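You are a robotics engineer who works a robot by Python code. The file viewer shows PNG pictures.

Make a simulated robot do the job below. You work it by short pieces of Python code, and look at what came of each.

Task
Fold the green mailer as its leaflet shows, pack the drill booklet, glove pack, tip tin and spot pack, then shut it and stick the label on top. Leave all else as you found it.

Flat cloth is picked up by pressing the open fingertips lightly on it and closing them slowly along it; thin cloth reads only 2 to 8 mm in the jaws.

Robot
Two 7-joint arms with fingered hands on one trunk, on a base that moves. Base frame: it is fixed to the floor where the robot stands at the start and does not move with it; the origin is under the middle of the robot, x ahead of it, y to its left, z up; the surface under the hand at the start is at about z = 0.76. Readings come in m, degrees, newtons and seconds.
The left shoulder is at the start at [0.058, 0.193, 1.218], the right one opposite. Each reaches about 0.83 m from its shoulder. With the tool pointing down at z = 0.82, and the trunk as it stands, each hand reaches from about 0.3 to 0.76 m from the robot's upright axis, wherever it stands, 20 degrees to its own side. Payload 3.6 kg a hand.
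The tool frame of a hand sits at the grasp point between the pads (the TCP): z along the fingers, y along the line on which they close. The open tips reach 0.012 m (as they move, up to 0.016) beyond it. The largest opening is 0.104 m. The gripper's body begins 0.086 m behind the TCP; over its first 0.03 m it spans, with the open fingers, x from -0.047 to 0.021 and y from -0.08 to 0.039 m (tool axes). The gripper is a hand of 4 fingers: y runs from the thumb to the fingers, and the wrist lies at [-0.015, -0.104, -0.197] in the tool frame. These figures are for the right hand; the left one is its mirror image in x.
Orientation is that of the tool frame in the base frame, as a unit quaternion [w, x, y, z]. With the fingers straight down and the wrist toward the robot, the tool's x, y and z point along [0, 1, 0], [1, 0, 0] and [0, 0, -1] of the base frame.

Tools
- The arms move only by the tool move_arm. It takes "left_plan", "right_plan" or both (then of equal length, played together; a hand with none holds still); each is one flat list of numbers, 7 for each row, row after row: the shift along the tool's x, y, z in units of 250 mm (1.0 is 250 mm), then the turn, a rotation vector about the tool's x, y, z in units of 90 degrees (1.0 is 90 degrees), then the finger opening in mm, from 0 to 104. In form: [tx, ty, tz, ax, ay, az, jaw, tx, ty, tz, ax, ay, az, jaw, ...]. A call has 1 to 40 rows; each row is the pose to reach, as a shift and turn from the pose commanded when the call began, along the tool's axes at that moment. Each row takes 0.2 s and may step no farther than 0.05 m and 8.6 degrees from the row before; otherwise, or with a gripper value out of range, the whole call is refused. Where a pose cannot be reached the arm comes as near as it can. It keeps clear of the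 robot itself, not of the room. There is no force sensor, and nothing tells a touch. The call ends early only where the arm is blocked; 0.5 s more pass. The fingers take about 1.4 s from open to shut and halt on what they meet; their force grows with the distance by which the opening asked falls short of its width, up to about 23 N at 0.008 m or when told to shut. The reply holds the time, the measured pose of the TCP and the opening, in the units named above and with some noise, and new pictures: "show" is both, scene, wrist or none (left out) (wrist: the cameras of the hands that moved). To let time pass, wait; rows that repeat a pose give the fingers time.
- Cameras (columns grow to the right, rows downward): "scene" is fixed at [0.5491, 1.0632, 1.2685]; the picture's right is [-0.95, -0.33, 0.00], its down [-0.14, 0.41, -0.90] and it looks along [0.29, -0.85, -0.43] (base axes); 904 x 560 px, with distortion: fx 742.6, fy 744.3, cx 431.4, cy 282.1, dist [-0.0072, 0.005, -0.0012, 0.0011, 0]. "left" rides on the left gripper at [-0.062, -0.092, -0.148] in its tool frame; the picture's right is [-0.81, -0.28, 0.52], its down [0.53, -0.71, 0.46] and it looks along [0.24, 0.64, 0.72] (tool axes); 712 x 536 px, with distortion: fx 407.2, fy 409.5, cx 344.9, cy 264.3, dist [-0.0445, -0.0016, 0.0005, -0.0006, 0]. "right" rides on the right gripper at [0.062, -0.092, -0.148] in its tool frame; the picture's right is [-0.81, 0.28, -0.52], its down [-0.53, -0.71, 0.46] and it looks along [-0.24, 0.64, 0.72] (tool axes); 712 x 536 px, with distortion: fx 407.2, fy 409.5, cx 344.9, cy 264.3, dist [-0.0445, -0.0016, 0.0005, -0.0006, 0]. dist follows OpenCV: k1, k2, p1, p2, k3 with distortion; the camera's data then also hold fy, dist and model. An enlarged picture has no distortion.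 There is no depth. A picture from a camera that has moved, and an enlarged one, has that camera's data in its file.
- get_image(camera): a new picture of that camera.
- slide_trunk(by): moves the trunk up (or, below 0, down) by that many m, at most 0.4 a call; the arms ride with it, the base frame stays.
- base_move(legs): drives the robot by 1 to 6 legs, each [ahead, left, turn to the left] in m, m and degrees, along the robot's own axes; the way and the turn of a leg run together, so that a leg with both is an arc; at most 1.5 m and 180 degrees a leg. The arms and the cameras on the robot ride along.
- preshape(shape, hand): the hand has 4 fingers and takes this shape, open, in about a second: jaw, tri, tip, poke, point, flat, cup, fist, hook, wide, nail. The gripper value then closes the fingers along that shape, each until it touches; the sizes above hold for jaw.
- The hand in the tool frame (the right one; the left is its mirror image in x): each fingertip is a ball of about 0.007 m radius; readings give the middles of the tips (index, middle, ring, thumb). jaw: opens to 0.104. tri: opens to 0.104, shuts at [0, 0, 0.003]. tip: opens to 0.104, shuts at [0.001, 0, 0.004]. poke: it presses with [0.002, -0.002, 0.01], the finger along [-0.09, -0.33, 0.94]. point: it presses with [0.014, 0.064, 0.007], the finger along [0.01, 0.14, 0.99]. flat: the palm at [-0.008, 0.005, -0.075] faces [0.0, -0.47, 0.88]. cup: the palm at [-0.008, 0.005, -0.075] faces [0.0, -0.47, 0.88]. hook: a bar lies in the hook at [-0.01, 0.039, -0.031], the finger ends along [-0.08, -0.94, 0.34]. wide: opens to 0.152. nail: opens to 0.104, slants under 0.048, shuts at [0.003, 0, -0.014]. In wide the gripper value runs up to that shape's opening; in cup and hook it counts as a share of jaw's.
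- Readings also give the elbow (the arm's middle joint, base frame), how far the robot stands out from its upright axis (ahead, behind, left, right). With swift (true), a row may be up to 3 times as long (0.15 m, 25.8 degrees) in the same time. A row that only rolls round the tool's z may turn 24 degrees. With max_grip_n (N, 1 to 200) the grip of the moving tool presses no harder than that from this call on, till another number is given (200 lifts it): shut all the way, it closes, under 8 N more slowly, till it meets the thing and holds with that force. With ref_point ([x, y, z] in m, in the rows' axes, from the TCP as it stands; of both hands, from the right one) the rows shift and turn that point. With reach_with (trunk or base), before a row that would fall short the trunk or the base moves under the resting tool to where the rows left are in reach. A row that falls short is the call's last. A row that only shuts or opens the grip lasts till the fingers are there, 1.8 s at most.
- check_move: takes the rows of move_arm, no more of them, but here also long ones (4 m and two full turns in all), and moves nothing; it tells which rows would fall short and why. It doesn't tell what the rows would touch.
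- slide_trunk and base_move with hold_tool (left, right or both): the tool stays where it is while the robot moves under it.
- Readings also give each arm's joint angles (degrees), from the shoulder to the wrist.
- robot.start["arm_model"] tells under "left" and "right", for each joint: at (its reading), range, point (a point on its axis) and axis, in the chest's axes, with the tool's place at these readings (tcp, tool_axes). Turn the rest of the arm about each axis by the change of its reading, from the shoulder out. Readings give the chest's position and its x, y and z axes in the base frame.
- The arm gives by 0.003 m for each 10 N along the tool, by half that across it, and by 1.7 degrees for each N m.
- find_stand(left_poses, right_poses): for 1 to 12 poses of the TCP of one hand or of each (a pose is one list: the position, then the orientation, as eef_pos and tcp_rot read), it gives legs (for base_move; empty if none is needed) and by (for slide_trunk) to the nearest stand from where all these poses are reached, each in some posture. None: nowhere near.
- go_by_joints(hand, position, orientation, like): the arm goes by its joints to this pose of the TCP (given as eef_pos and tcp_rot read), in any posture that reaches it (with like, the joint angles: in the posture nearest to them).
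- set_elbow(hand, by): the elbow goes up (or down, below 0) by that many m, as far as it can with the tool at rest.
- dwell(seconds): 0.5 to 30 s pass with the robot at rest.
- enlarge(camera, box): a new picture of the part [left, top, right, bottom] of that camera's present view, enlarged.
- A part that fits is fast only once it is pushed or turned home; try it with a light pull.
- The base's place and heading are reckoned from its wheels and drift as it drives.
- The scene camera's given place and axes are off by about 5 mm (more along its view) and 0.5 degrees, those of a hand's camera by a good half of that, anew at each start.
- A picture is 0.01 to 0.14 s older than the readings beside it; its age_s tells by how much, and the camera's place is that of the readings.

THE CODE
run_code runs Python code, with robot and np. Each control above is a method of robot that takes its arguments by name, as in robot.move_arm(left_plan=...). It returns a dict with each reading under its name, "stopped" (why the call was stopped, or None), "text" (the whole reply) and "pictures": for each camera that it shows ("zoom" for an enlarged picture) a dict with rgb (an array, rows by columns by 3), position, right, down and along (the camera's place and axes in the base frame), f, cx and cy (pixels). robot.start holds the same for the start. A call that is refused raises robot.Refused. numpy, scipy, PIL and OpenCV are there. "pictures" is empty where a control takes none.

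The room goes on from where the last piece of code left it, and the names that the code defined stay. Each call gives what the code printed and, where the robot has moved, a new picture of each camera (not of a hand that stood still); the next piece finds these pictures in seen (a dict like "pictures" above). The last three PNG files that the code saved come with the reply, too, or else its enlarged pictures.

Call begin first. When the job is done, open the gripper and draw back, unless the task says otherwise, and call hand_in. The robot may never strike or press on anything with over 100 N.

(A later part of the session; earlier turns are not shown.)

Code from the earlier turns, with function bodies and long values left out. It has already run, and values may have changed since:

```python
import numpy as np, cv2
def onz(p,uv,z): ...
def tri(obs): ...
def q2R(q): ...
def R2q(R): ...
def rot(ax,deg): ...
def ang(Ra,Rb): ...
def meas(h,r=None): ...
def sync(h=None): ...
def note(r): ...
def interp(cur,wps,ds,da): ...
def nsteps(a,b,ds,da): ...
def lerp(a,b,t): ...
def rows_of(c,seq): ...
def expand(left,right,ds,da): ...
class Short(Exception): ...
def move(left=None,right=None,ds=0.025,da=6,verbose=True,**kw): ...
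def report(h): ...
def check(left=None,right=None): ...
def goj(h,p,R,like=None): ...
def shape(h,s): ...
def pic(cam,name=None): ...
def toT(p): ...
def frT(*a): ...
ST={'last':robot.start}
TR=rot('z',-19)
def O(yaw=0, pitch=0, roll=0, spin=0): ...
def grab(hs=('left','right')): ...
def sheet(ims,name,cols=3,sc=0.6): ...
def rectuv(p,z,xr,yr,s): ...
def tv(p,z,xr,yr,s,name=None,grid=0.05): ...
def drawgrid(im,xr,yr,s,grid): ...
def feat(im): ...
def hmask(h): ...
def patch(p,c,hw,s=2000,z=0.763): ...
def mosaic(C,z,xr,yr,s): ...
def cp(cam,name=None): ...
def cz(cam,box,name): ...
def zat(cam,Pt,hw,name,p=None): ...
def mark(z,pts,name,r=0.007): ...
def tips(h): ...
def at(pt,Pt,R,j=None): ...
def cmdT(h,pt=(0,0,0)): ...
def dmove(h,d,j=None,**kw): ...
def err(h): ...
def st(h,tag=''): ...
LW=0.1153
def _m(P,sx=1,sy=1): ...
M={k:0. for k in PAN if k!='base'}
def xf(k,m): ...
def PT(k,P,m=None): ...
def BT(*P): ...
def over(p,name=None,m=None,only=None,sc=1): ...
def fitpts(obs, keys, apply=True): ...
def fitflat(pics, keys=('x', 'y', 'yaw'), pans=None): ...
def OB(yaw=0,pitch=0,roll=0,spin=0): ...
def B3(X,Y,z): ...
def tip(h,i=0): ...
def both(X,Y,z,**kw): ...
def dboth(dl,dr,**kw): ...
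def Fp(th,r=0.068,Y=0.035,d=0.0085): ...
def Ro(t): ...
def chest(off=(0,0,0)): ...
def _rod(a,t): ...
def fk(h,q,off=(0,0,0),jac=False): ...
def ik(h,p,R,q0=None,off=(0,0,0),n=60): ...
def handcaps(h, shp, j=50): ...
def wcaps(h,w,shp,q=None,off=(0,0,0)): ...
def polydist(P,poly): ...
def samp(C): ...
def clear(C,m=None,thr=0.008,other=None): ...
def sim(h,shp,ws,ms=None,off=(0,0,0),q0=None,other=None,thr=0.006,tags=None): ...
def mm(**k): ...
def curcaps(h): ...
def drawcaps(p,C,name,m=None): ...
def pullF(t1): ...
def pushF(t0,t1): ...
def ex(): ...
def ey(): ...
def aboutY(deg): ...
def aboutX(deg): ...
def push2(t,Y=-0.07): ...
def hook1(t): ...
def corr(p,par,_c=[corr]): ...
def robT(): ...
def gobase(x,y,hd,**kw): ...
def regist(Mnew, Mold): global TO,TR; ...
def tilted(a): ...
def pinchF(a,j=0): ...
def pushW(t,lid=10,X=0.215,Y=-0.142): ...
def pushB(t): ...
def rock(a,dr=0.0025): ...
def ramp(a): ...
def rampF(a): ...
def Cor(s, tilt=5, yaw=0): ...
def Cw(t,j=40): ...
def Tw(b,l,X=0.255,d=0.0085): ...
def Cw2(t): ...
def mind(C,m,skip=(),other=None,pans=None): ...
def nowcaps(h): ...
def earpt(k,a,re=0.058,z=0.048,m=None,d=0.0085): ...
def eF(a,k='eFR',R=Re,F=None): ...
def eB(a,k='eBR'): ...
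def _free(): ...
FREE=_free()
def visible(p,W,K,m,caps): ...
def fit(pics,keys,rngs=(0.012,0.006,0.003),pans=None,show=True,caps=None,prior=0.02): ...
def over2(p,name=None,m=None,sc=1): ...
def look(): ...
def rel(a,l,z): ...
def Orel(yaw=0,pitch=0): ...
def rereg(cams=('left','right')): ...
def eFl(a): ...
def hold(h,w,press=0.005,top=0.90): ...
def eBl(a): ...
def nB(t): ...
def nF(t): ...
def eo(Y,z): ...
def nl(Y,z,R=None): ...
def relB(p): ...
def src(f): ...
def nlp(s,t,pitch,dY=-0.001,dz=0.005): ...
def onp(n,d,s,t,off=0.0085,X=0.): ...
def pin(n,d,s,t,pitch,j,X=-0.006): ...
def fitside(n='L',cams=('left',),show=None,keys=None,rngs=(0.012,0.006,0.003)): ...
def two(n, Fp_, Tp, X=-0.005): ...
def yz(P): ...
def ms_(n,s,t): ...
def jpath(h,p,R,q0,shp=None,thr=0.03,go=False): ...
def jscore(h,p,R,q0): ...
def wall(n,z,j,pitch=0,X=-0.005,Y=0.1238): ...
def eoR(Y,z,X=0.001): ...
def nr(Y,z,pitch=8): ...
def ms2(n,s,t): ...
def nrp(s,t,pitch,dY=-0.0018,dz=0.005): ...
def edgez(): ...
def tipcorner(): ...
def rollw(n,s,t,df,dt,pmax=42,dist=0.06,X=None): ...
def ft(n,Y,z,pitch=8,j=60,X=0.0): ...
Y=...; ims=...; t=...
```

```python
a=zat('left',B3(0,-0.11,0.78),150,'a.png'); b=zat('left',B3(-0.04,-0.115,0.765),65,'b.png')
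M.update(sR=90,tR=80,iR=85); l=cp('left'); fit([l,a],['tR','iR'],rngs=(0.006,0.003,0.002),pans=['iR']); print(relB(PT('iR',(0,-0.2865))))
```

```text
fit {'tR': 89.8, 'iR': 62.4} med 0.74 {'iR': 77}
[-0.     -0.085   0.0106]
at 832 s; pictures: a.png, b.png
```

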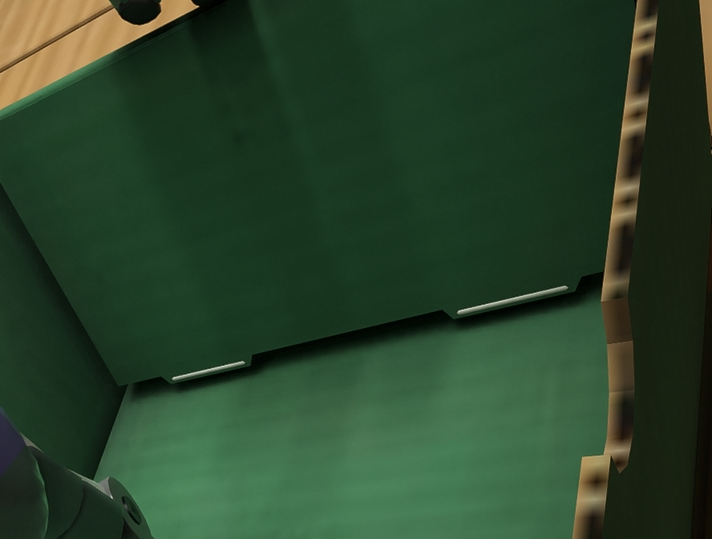

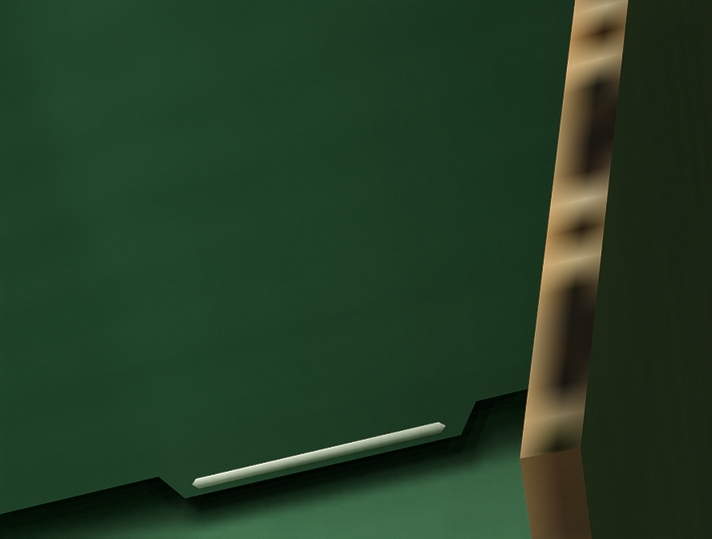

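```python
ims=[]
def panelang():
    l=cp('left'); a=zat('left',B3(0,-0.11,0.78),150,'/tmp/t.png'); m0=dict(M); fit([l,a],['iR'],rngs=(0.012,0.006,0.003),pans=['iR'],show=False); return a,M['sR']+M['tR']+M['iR']-90
for Y,z in ((0.1232,0.841),(0.1217,0.8402),(0.1202,0.8395)):
    move(right=[ft('R',Y,z)],ds=0.001,verbose=False); t=relB(toT(tips('right')))[:2].mean(0); a,g=panelang(); print(z,round(Y,4),np.round(err('right'),1),np.round(err('left'),1),t.round(4),g)
    ims+=[a,zat('right',B3(-0.075,-0.123,0.838),60,'/tmp/t.png')]
sheet(ims,'s.png',cols=2,sc=0.6)
```

```text
0.841 0.1232 [0.4 3.9 7.3] [ 2.4 -0.9  6.9] [-0.008  -0.1196  0.0877] 159.01623149699492
0.8402 0.1217 [0.8 2.6 8. ] [ 2.4 -0.9  6.9] [-0.0075 -0.1204  0.0877] 159.05609157539735
0.8395 0.1202 [0.8 2.8 8.5] [ 2.4 -1.   6.9] [-0.0072 -0.1193  0.0879] 158.82431826018592
at 835 s; pictures: scene, right, t.png, s.png
```

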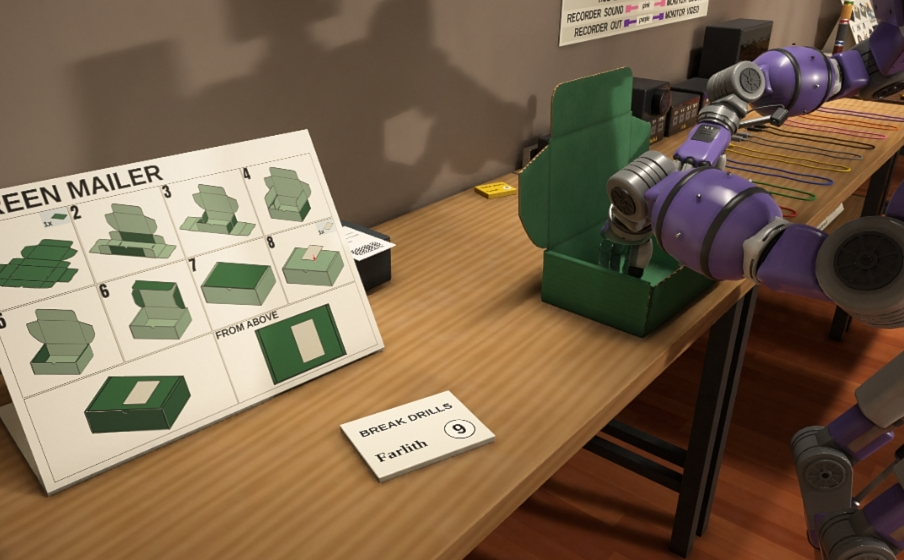

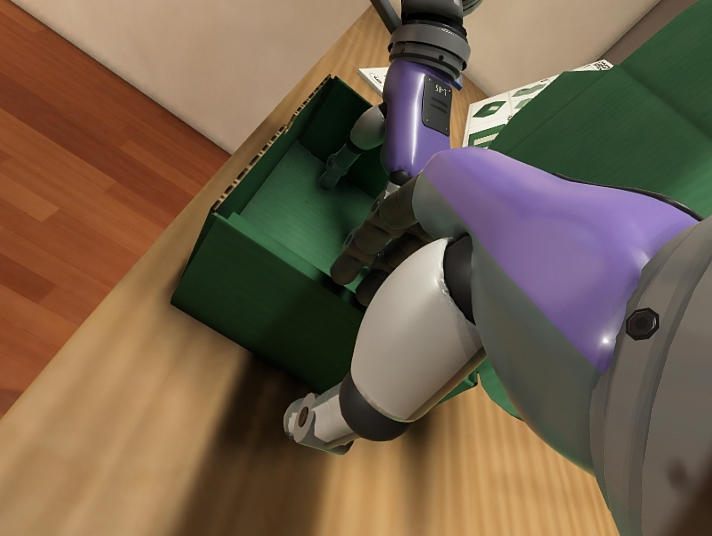

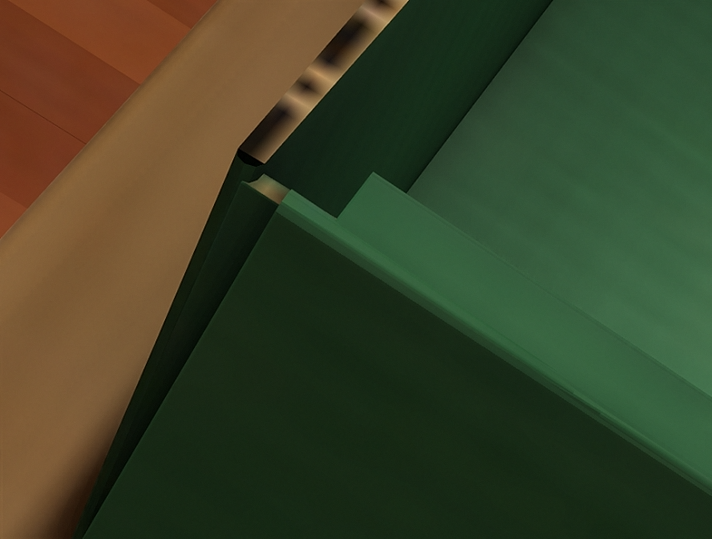

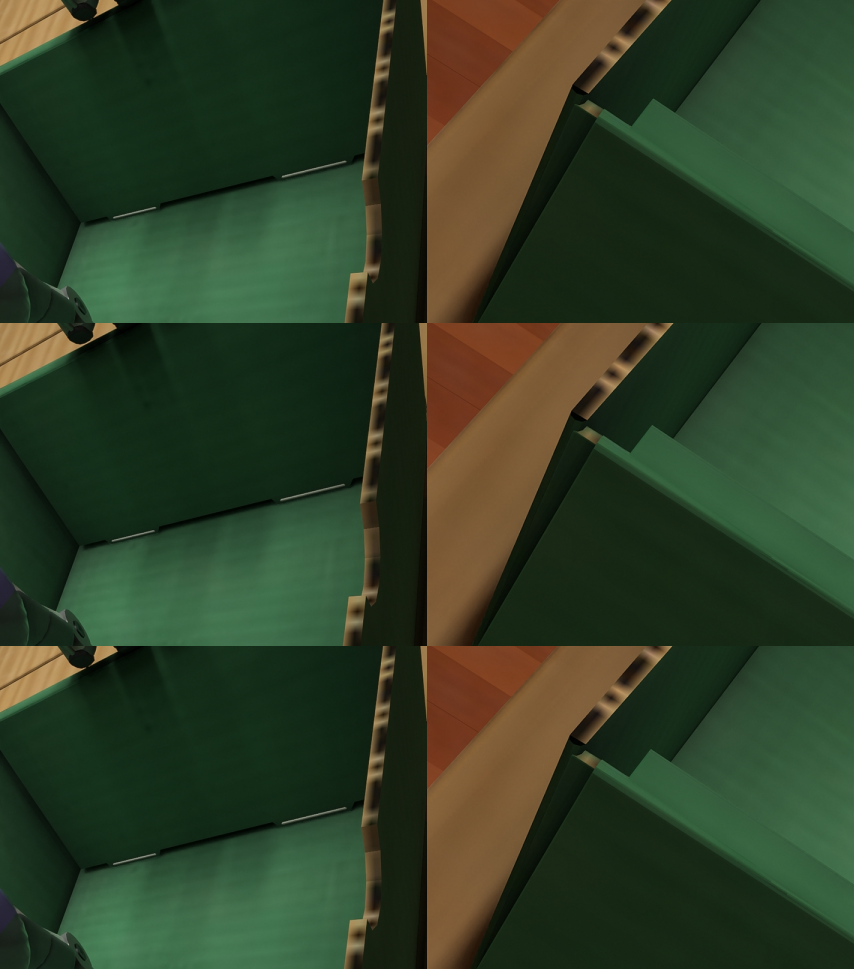

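```python
move(right=[ft('R',0.122,0.848),ft('R',0.124,0.862)],ds=0.004,verbose=False); sync('right')
a,g=panelang(); print('rest',g)
w0=two('R',(0.082,0.830),(0.146,0.820))
move(right=[(w0[0]+[0,0,0.04],w0[1],w0[2]),w0],ds=0.012,verbose=False)
ims=[a]
for w in [two('R',(0.086,0.812),(0.136,0.810)),wall('R',0.798,32,Y=0.1125),wall('R',0.785,33,Y=0.112),wall('R',0.7835,22,Y=0.1165),wall('R',0.7825,12,Y=0.1205),wall('R',0.782,0,Y=0.123)]:
    move(right=[w],ds=0.003,da=3,verbose=False); print(np.round(err('right'),1),np.round(err('left'),1),ST['last']['right_opening'],relB(toT(tips('right')))[[0,3]].round(4).tolist())
    if w[2]<32.5: ims+=[zat('left',B3(-0.04,-0.115,0.765),65,'/tmp/t.png')]
sheet(ims,'s.png',cols=3,sc=0.6)
```

```text
rest 149.82796177147083
[0.1 1.3 0.1] [ 2.7 -1.   6.9] 0.0354 [[-0.0109, -0.0859, 0.049], [-0.0051, -0.1357, 0.0474]]
[ 1.2  0.6 -2. ] [ 2.7 -1.   6.9] 0.0316 [[-0.0101, -0.0889, 0.0324], [-0.0043, -0.1358, 0.0335]]
[ 0.4  0.5 -2. ] [ 2.7 -1.   6.9] 0.0316 [[-0.0109, -0.0885, 0.0195], [-0.0051, -0.1355, 0.0205]]
[ 1.1  0.3 -1.5] [ 2.7 -1.1  6.8] 0.0246 [[-0.0101, -0.1024, 0.0214], [-0.0049, -0.1309, 0.0209]]
[ 1.2 -0.6 -1.6] [ 2.9 -0.7  6.8] 0.0146 [[-0.0098, -0.111, 0.0188], [-0.0038, -0.1313, 0.0209]]
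[ 1.4  1.4 -0.8] [ 2.9 -0.7  6.8] 0.0116 [[-0.0097, -0.1115, 0.0191], [-0.0048, -0.1289, 0.0213]]
at 845 s; pictures: scene, right, t.png, s.png
```

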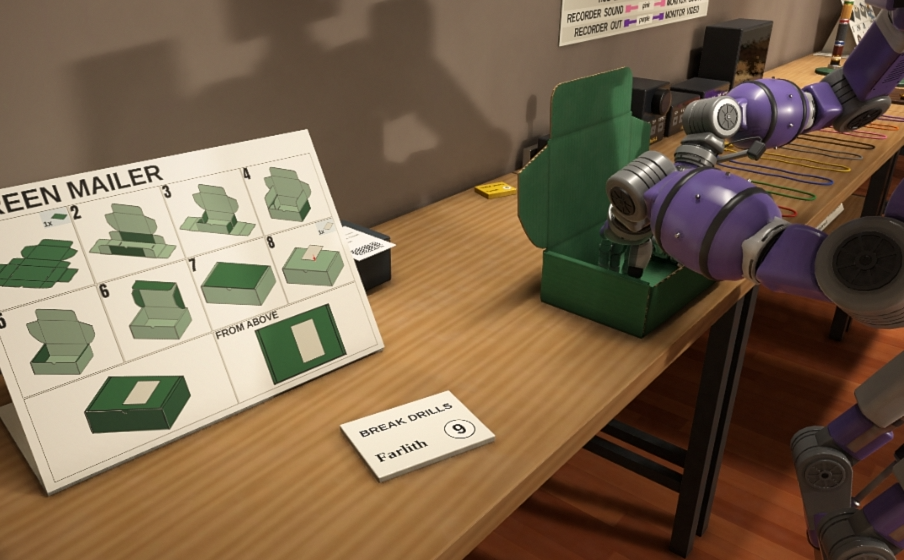

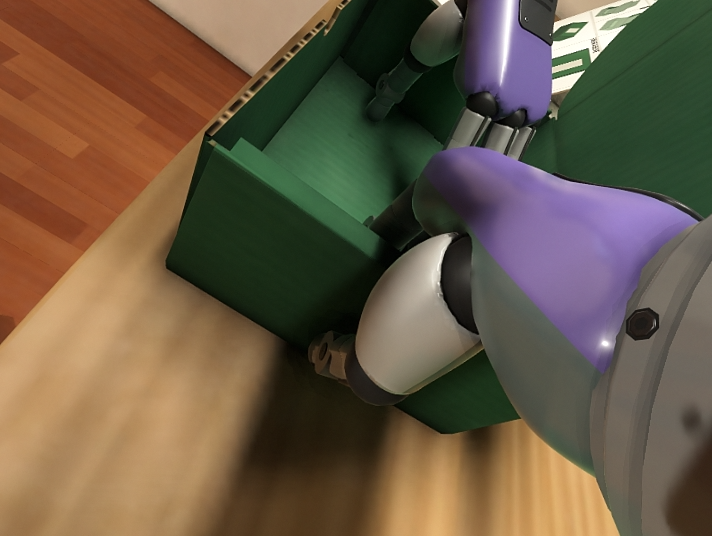

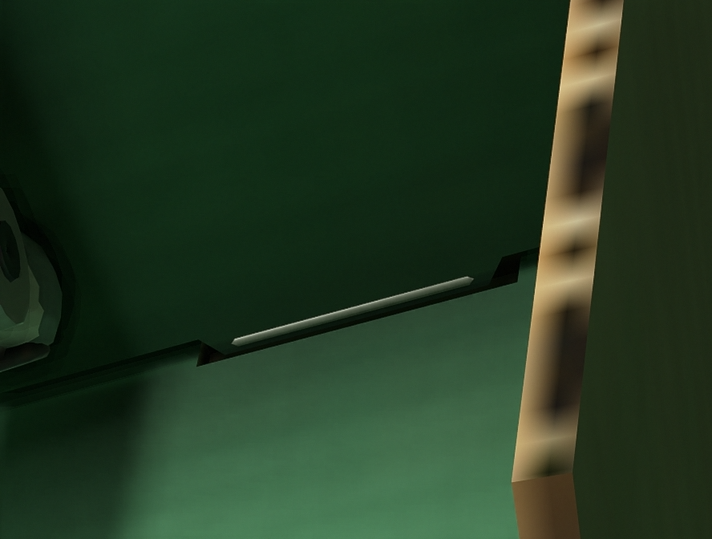

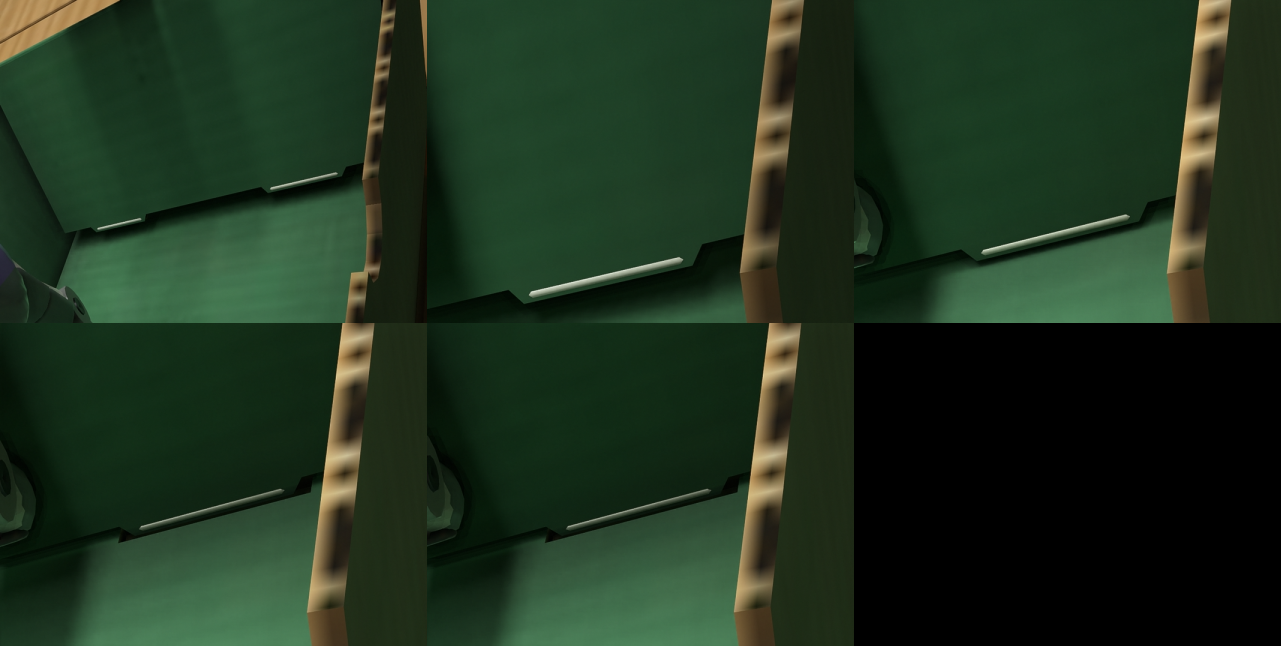

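```python
ims=[]
for w in [wall('R',0.778,0,Y=0.1225),wall('R',0.778,12,Y=0.122),wall('R',0.779,18,Y=0.120),wall('R',0.781,30,Y=0.1185)]:
    move(right=[w],ds=0.002,da=3,verbose=False); print(np.round(err('right'),1),ST['last']['right_opening'])
    ims+=[zat('left',B3(-0.04,-0.115,0.765),65,'/tmp/t.png')]
sheet(ims,'s.png',cols=2,sc=0.7)
```

```text
[1.4 1.4 2.8] 0.0104
[ 1.7  0.5 -0.5] 0.0148
[ 0.7  0.4 -1.3] 0.0176
[ 0.   0.4 -1.2] 0.0286
at 848 s; pictures: scene, right, t.png, s.png
```

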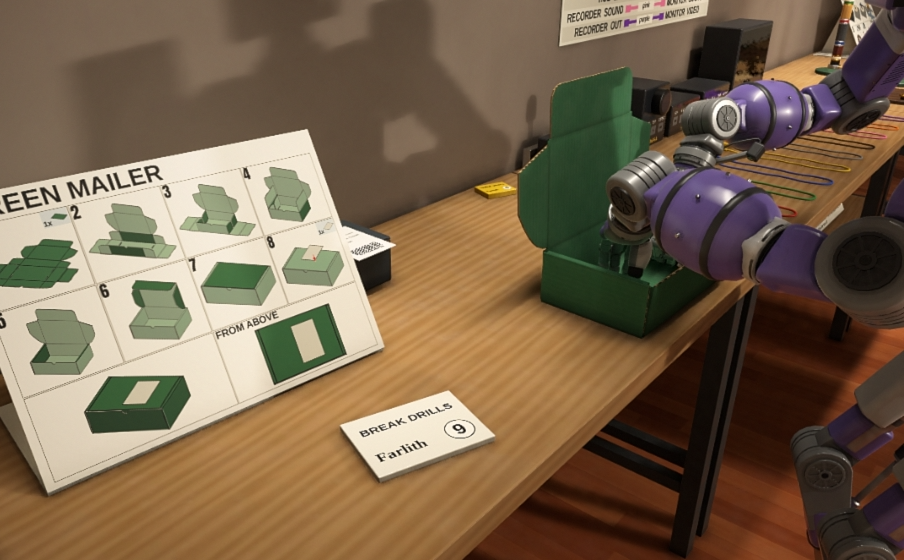

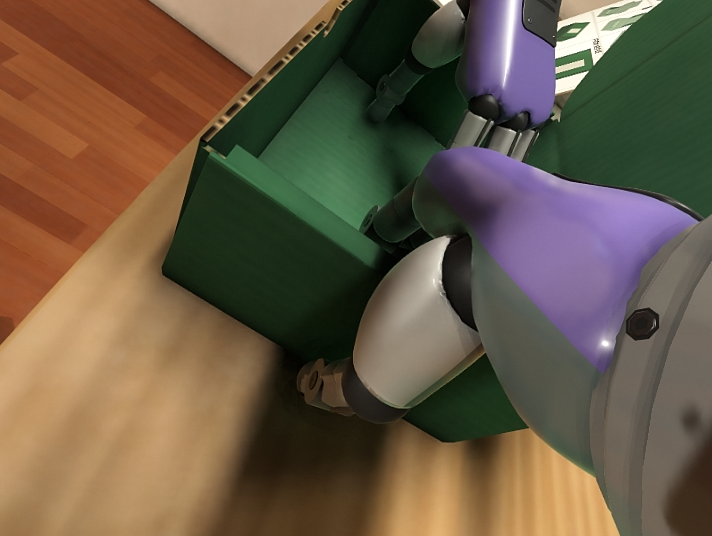

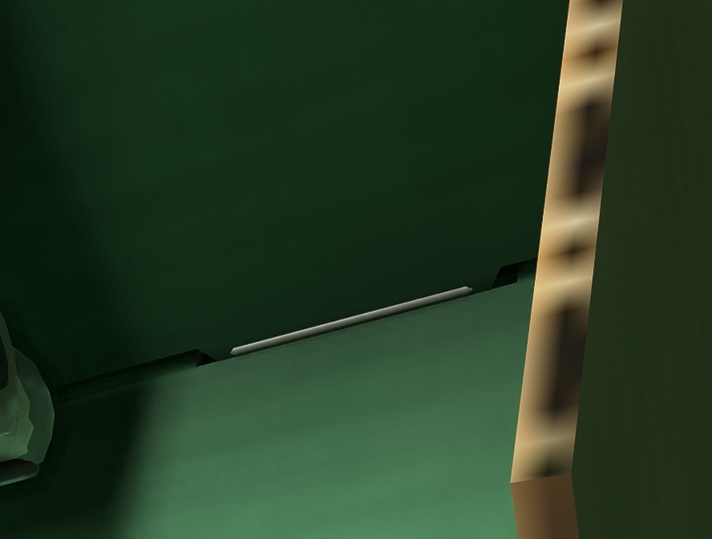

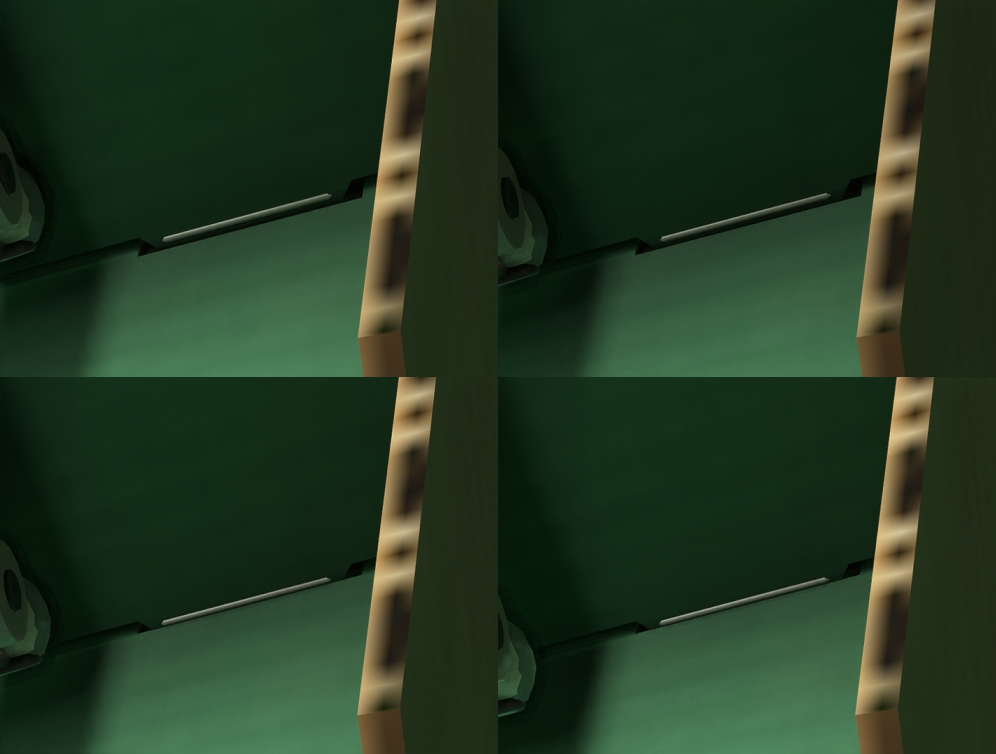

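```python
move(right=[wall('R',0.87,36,Y=0.120)],ds=0.015,verbose=False)
move(right=[ft('R',0.120,0.866)],verbose=False); sync('right')
ims=[zat('left',B3(-0.04,-0.115,0.765),65,'/tmp/t.png')]
Y=0.1205
for z,Yt in ((0.852,0.1195),(0.848,0.1195),(0.845,0.119),(0.842,0.1185),(0.8395,0.118)):
    move(right=[ft('R',Y,z)],ds=0.002,verbose=False); t=relB(toT(tips('right')))[:2].mean(0); print(z,round(Y,4),np.round(err('right'),1),t.round(4))
    Y+=0.6*(Yt+t[1])
    if err('right')[2]>7.5: break
ims+=[zat('left',B3(-0.04,-0.115,0.765),65,'/tmp/t.png'),cz('right',[280,225,400,315],'/tmp/t.png')]
move(right=[ft('R',0.120,0.850),ft('R',0.122,0.875)],ds=0.005,verbose=False); sync('right')
ims+=[zat('left',B3(-0.04,-0.115,0.765),65,'/tmp/t.png'),zat('left',B3(0.04,-0.115,0.765),65,'/tmp/t.png'),zat('right',B3(-0.075,-0.123,0.838),60,'/tmp/t.png')]
sheet(ims,'s.png',cols=3,sc=0.65)
```

```text
0.852 0.1205 [0.  0.4 1.3] [-0.008  -0.1212  0.0912]
0.848 0.1195 [-0.2 -0.3  1.1] [-0.0083 -0.1214  0.0871]
0.845 0.1183 [0.5 1.7 4.9] [-0.0077 -0.1183  0.088 ]
0.842 0.1188 [-2.   0.5  6.1] [-0.0101 -0.12    0.0866]
0.8395 0.1179 [-1.3  0.   9. ] [-0.0092 -0.1192  0.0874]
at 858 s; pictures: scene, right, t.png, s.png
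```

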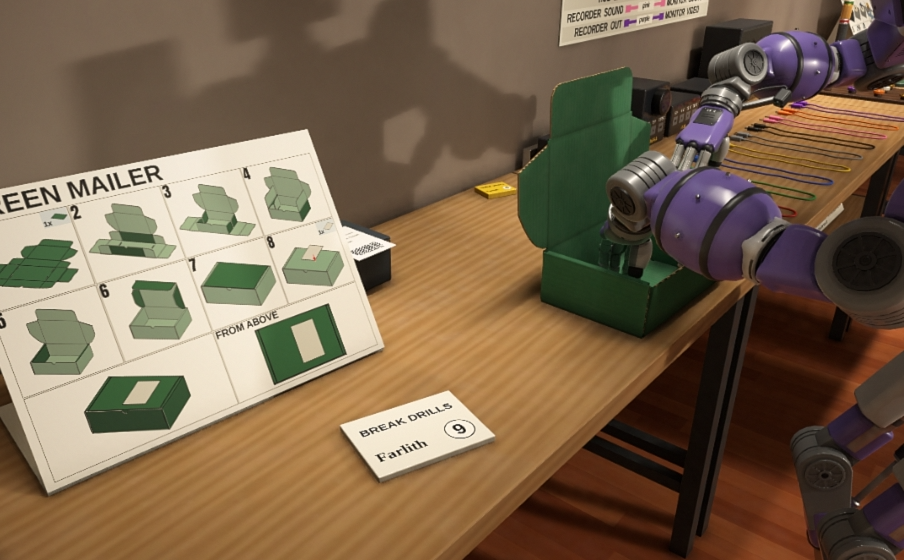

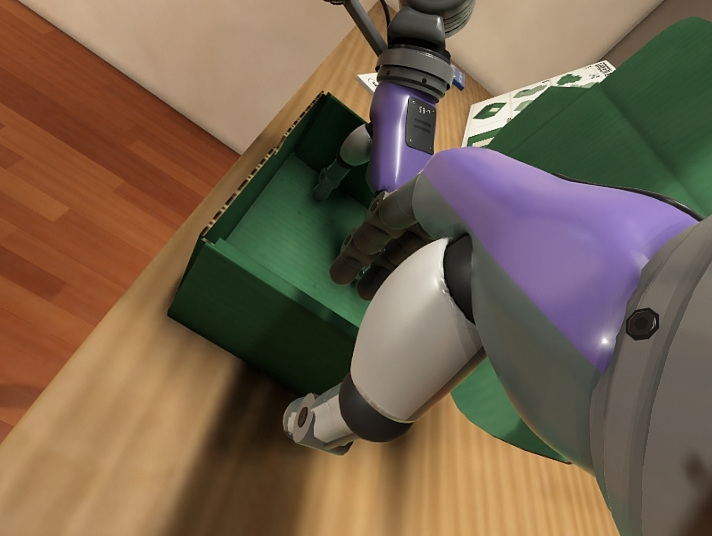

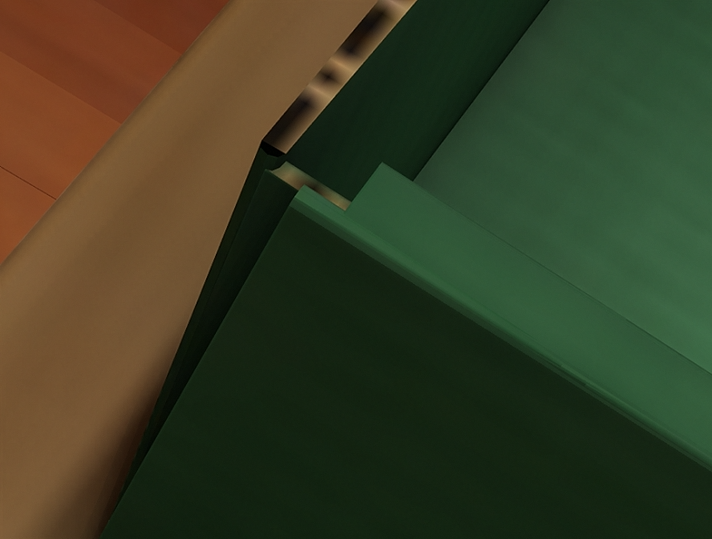

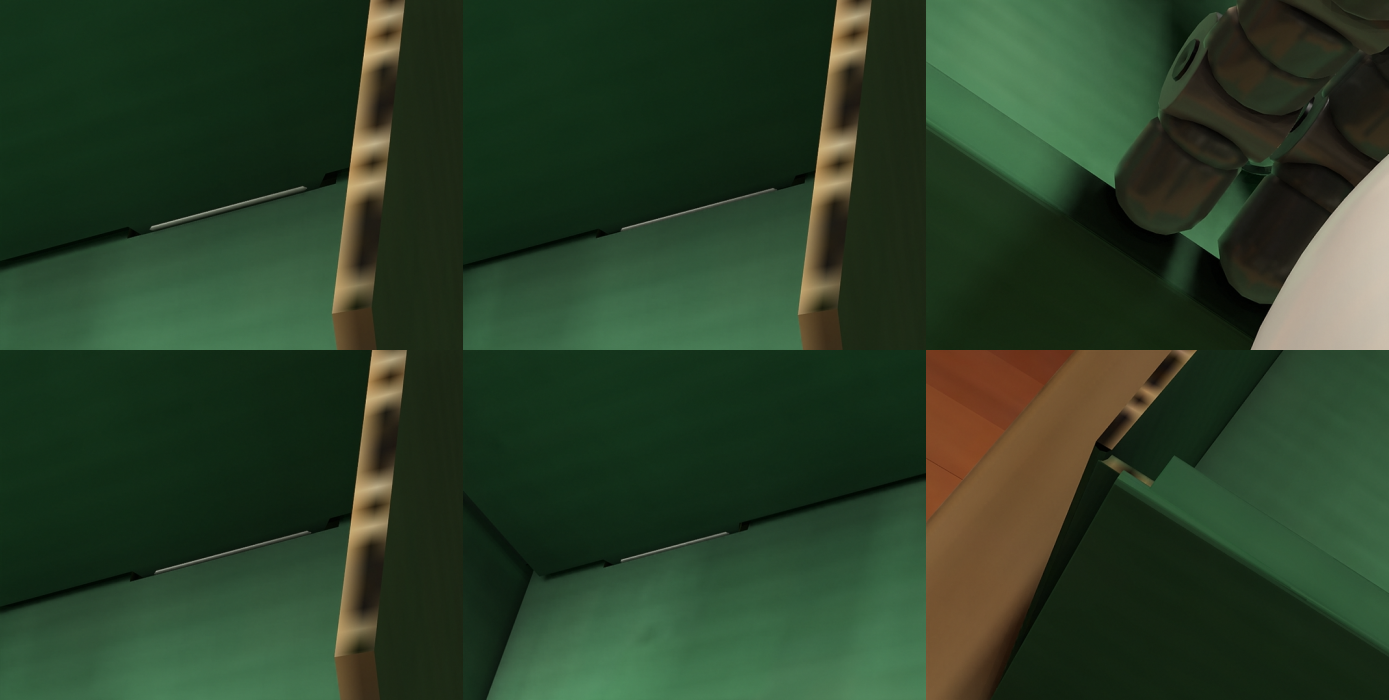

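```python
M.update(ms_('R',90,180))
move(right=[(frT(B3(-0.0,-0.20,0.90)),OB(80,15),90)]); sync('right')
P=look(); fit([P['left'],P['right'],P['scene']],['x','y','yaw','F','B','lid','tuck','wL','wR'],rngs=(0.008,0.004,0.003))
def wingw(n,w,v,u=0.09,j=90,pitch=0,m=None):
    sg=1 if n=='L' else -1
    mm_=dict(m or M); mm_['w'+n]=w
    return at((0.0275*sg,j/2000+0.007,0.0),PT('w'+n,(0.160+u,sg*(LW+v),-0.0087),mm_),OB(-90*sg,pitch),j)
WP=[(0,0.09),(0,0.067),(20,0.065),(40,0.062),(60,0.058),(80,0.054),(100,0.05),(115,0.047),(130,0.045)]
ws=[wingw('R',*p) for p in WP]
sim('right','jaw',ws,[{'wR':p[0]} for p in WP],other=nowcaps('left'),thr=0.02,tags=WP)
sheet([over2(P['right']),over2(P['scene'])],'s.png',cols=2,sc=0.8)
```

```text
right T [ 0.5484 -0.0138  0.9002] err mm [0.6 0.7 0.2] ang 0.2 open 0.0881 J [-17.9, 53.6, 24.5, 133.8, 85.9, -49.0, -40.1]
fit {'x': 0.5568, 'y': 0.1901, 'yaw': -4.3, 'F': 92.1, 'B': 81.3, 'lid': 5.6, 'tuck': -0.1, 'wL': 0.5, 'wR': -0.2} med 0.69 {'F': 41, 'eBR': 17, 'wR': 29, 'sR': 17, 'tR': 2, 'iR': 34, 'tuck': 131, 'eFL': 31, 'eBL': 26, 'wL': 85, 'sL': 37, 'iL': 31, 'eFR': 22, 'tL': 2}
(0, 0.09) ok [ -9  74  25 119  99 -62 -45] {'wR:f2': 15, 'wR:f1': 14}
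(0, 0.067) ok [ -4  80  16 120 100 -54 -42] {'wR:f0': 17, 'wR:f2': -1, 'wR:f1': -1}
(20, 0.065) ok [ -8  76  22 125  96 -57 -38] {'wR:f0': 16, 'wR:f2': 0, 'wR:f1': -2}
(40, 0.062) ok [ -9  75  22 130  92 -57 -33] {'wR:f0': 15, 'wR:f2': 1, 'wR:f1': -3}
(60, 0.058) ok [ -7  79  17 133  90 -52 -27] {'wR:f0': 12, 'wR:f2': 1, 'wR:f1': -5}
(80, 0.054) ok [ -3  95   5 134  91 -36 -21] {'wR:f0': 11, 'wR:f2': 0, 'wR:f1': -3}
(100, 0.05) ok [-14 106  11 133  91 -25 -16] {'wR:f0': 12, 'wR:f2': 0, 'wR:f1': 3}
(115, 0.047) ok [-18 110  15 132  91 -22 -13] {'wR:f0': 16, 'wR:f2': -1, 'wR:f1': 7}
(130, 0.045) ok [-21 113  18 131  92 -20 -12] {'wR:f2': -1, 'wR:f1': 10}
at 859 s; pictures: scene, right, s.png
```

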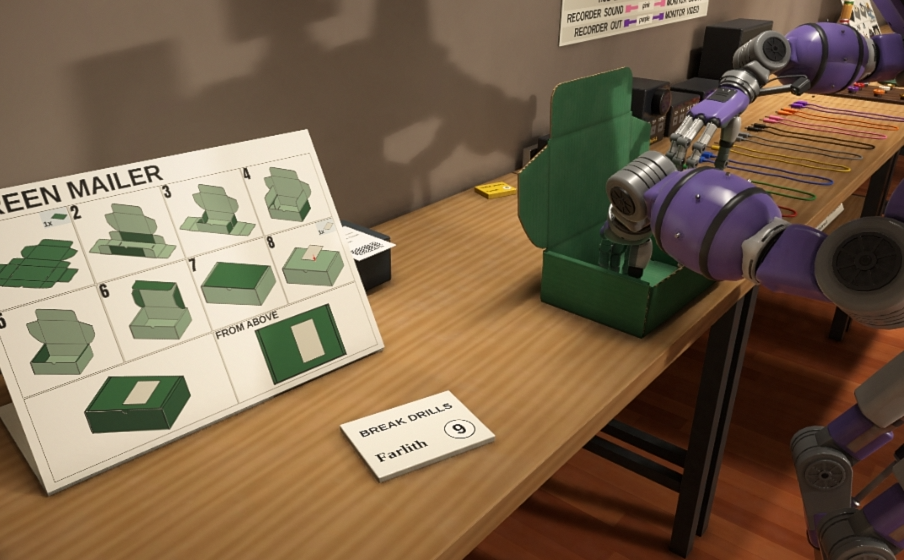

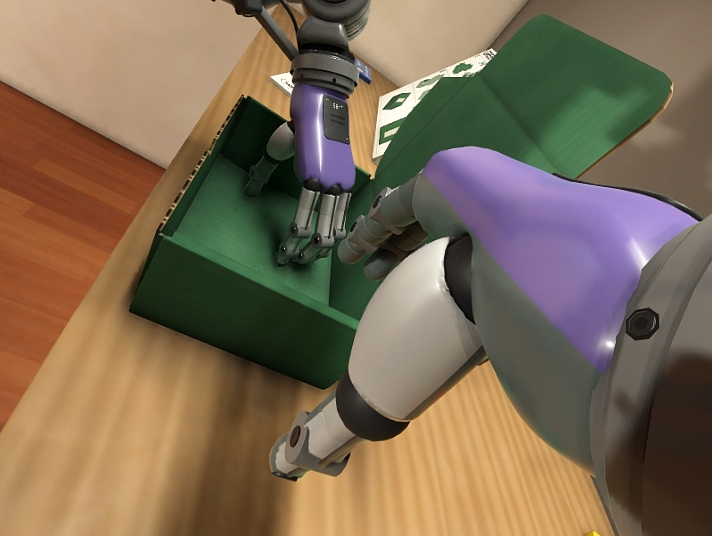

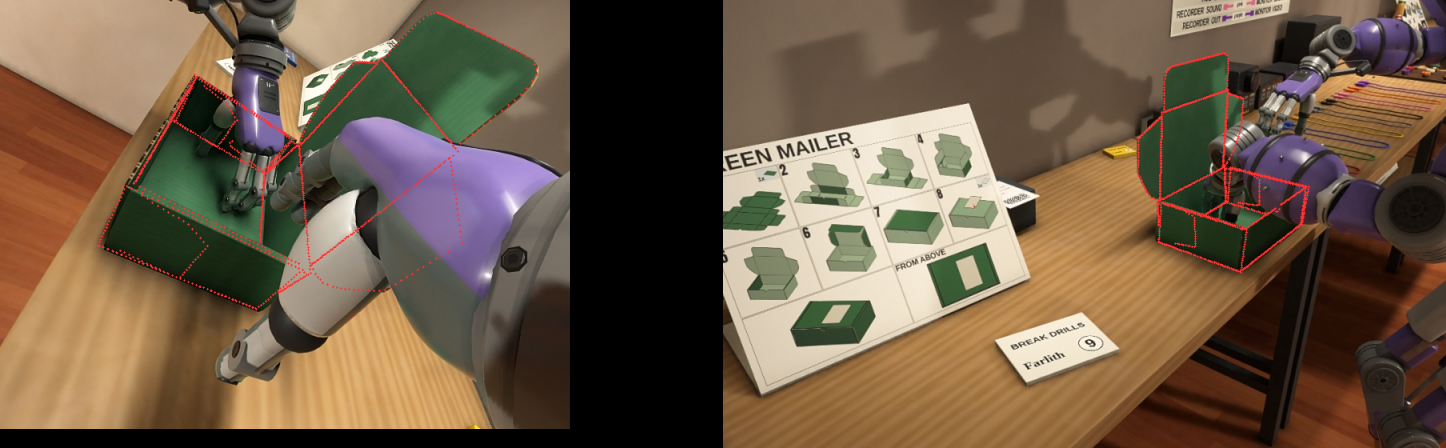

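```python
for k in ('eFL','eFR','eBL','eBR','tL','tR','iL','iR'): FREE[k]=[]
FREE['F']=list(range(9)); FREE['F'].remove(1); FREE['F'].remove(8); FREE['sL']=[0,1,2,3]; FREE['sR']=[0,1,2,3]
M.update(x=0.559,y=0.188,yaw=-3.6,F=87,B=85,lid=2,tuck=0,sL=90,sR=90,eFL=90,eFR=90,eBL=90,eBR=90)
for c in (['right'],['scene'],['left','right']):
    m0=dict(M); fit([P[k] for k in c],['x','y','yaw','F','lid'],rngs=(0.008,0.004,0.003)); 
    if len(c)==1: M.update(m0)
sheet([over2(P['right']),over2(P['left'])],'s.png',cols=2,sc=0.9)
```

```text
fit {'x': 0.5599, 'y': 0.1892, 'yaw': -4.4, 'F': 87.0, 'lid': 1.4} med 0.46 {'tuck': 64, 'wL': 42, 'sL': 13, 'sR': 79}
fit {'x': 0.565, 'y': 0.1873, 'yaw': -4.4, 'F': 84.1, 'lid': 3.0} med 0.67 {'F': 57, 'tuck': 67, 'wL': 43, 'sL': 95, 'wR': 23}
fit {'x': 0.5608, 'y': 0.1892, 'yaw': -4.3, 'F': 89.1, 'lid': 1.5} med 0.40 {'F': 27, 'wR': 6, 'sR': 83, 'tuck': 64, 'wL': 42, 'sL': 6}
at 859 s; pictures: s.png
```

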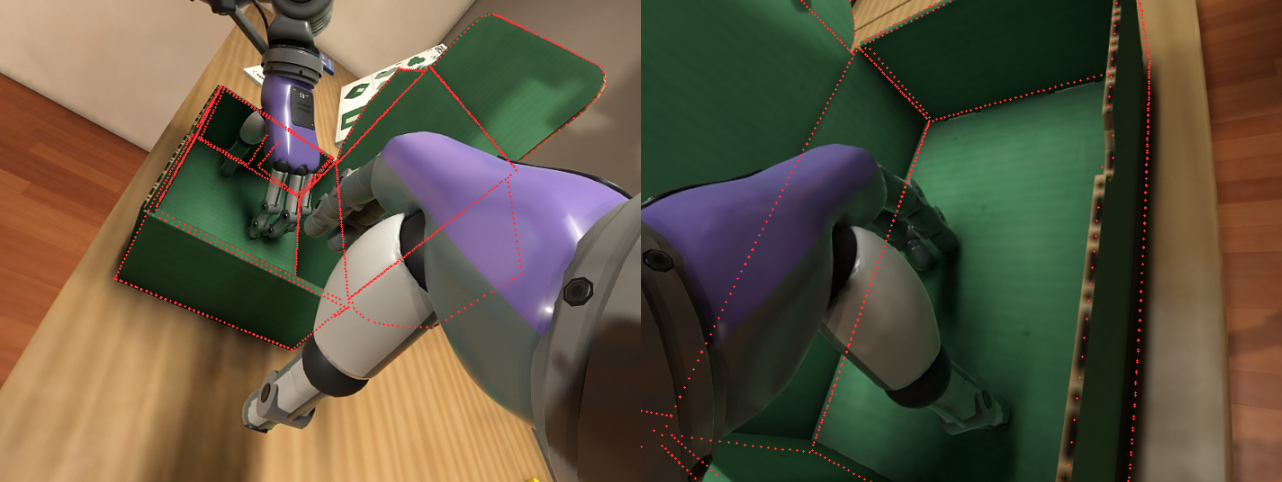

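```python
M['F']=87.5
ws=[wingw('R',*p) for p in WP]
w0=ws[0]; move(right=[(w0[0]+TR@(-ey()*0.01-ex()*0.05),w0[1],90),w0],verbose=False); sync('right'); report('right')
ims=[]
for p,w in list(zip(WP,ws))[1:6]:
    move(right=[w],ds=0.006,verbose=False); print(p,np.round(err('right'),1),np.round(err('left'),1)); ims+=[cp('right')]
ims.append(zat('scene',B3(0.06,-0.1,0.93),100,'/tmp/t.png'))
sheet(ims,'s.png',cols=3,sc=0.6)
```

```text
right T [ 0.6174 -0.0725  0.9298] err mm [0. 0. 0.] ang 0.0 open 0.0881 J [-11.4, 75.5, 26.4, 119.0, 100.7, -59.7, -45.7]
(0, 0.067) [-2.  -1.3  0.5] [ 2.7 -0.8  6.8]
(20, 0.065) [ 0.5 -0.1  0.1] [ 2.7 -0.8  6.8]
(40, 0.062) [ 0.5 -0.8 -0.9] [ 2.8 -0.9  6.8]
(60, 0.058) [-1.1 -2.3 -1.1] [ 3.3 -0.6  7.1]
(80, 0.054) [ 0.1 -2.  -0.3] [ 3.4 -0.3  6.6]
at 868 s; pictures: scene, right, t.png, s.png
```

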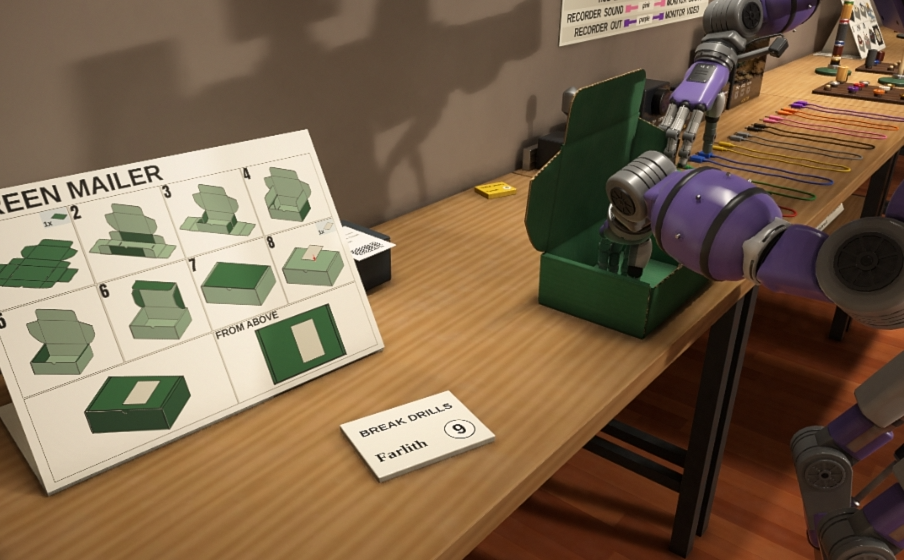

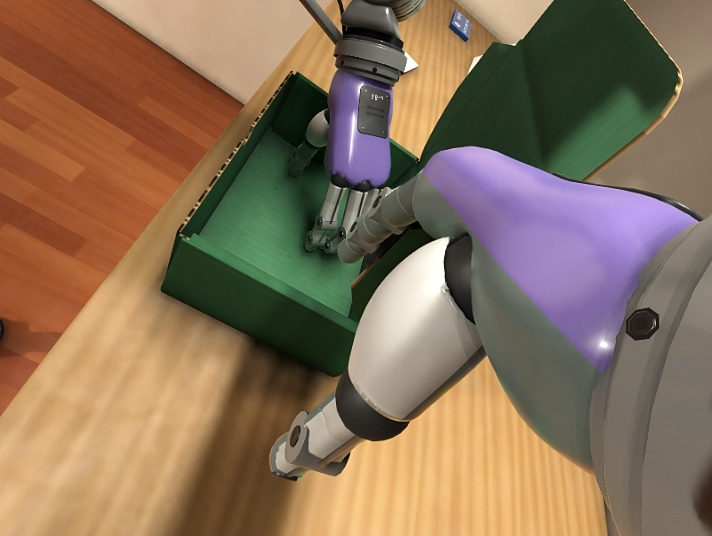

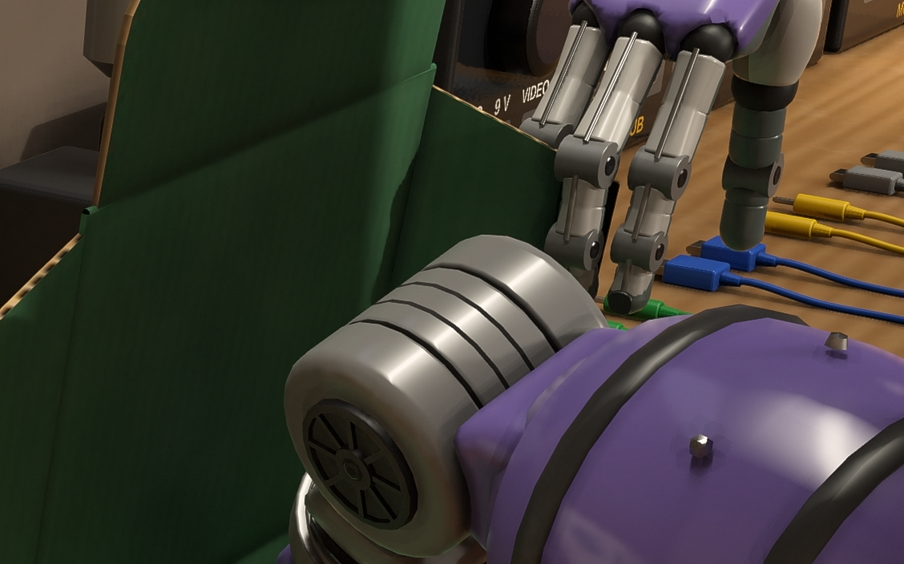

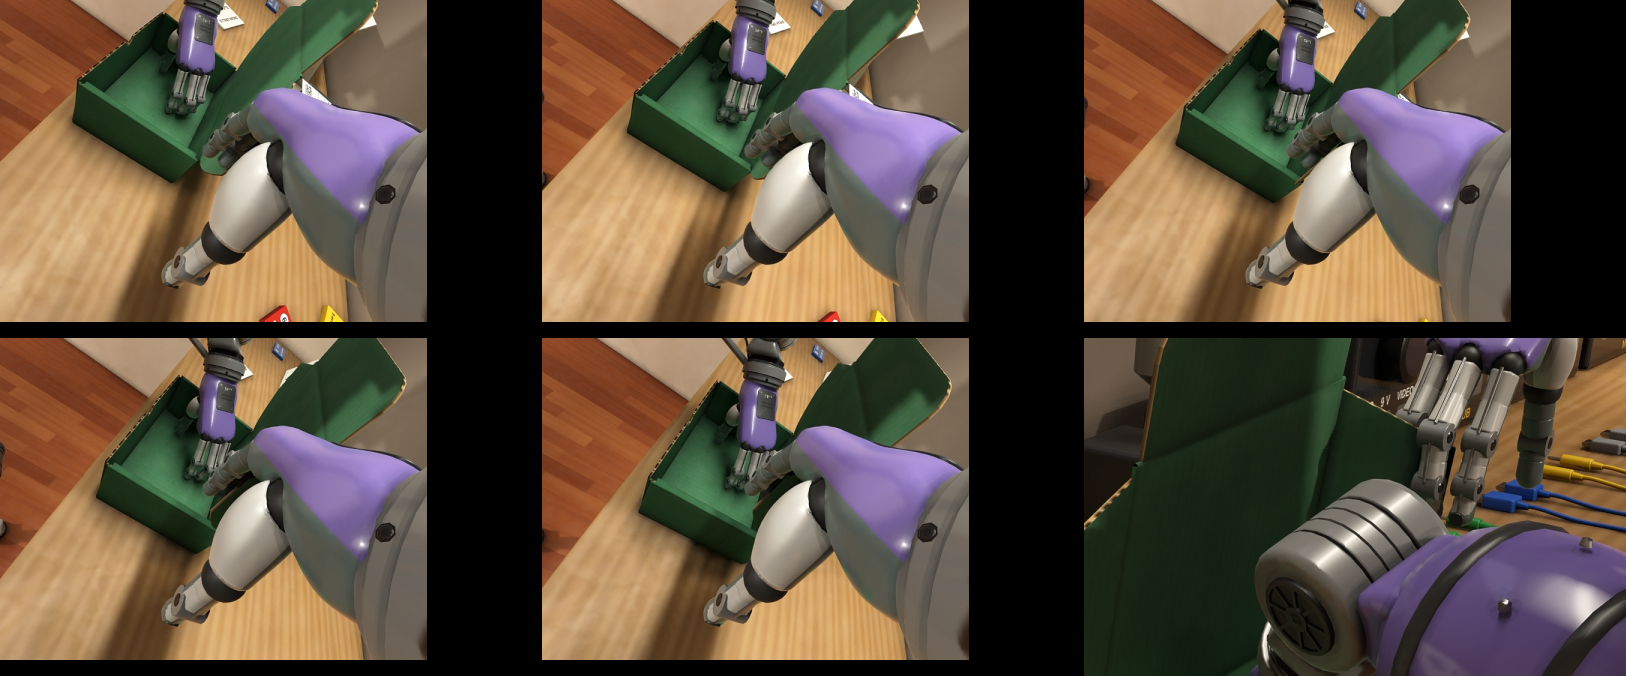

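```python
M0=dict(M); M.update(lid=7,wR=60); P=look(); z=zat('scene',B3(0.06,-0.1,0.93),100,'/tmp/t.png')
fit([P['left'],P['right'],P['scene'],z],['y','yaw','B','lid','wR'],rngs=(0.012,0.006,0.003))
R,t=xf('wR',M); print('tips on wing',((toT(tips('right'))-t)@R).round(4))
def forkw(n,w,v,yaw,lid,u=0.09,j=90):
    sg=1 if n=='L' else -1
    return at((0.0195*sg,j/2000+0.007,0.0),PT('w'+n,(0.160+u,sg*(LW+v),0),mm(**{'w'+n:w,'lid':lid})),OB(-yaw*sg,0),j)
FP=[(80,0.055,60,4),(100,0.053,35,2),(118,0.05,15,0),(132,0.048,0,-1)]
sim('right','jaw',[forkw('R',*p) for p in FP],[{'wR':p[0],'lid':p[3]} for p in FP],other=nowcaps('left'),thr=0.03,tags=FP)
sheet([over2(P['left']),over2(z)],'s.png',cols=2,sc=0.8)
```

```text
fit {'y': 0.1965, 'yaw': -2.3, 'B': 84.2, 'lid': 11.4, 'wR': 58.8} med 1.27 {'F': 26, 'wR': 34, 'sR': 65, 'tuck': 119, 'wL': 94, 'sL': 108}
tips on wing [[ 0.2563 -0.1934  0.0147]
 [ 0.2568 -0.1776  0.0102]
 [ 0.2563 -0.1669 -0.0081]
 [ 0.2571 -0.2483 -0.0759]]
(80, 0.055, 60, 4) IK 24mm [-23 107  19 143  37 -39  59] {'wR:f0': 9, 'wR:f2': -3, 'wR:f1': -5}
(100, 0.053, 35, 2) IK 46mm [-40 129  36 143  30 -64 107] {'wR:f0': 9, 'wR:f2': -2, 'wR:f1': -5}
(118, 0.05, 15, 0) IK 2mm [-52 140  53 143  41 -84 125] {'wR:f0': 7, 'wR:f2': -2, 'wR:f1': -7}
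(132, 0.048, 0, -1) ok [-58 146  63 135  50 -94 134] {'lid:f0': 27, 'lid:f2': 27, 'lid:f1': 27, 'wR:f0': 6, 'wR:f2': -2, 'wR:f1': -8}
at 869 s; pictures: scene, t.png, s.png
```

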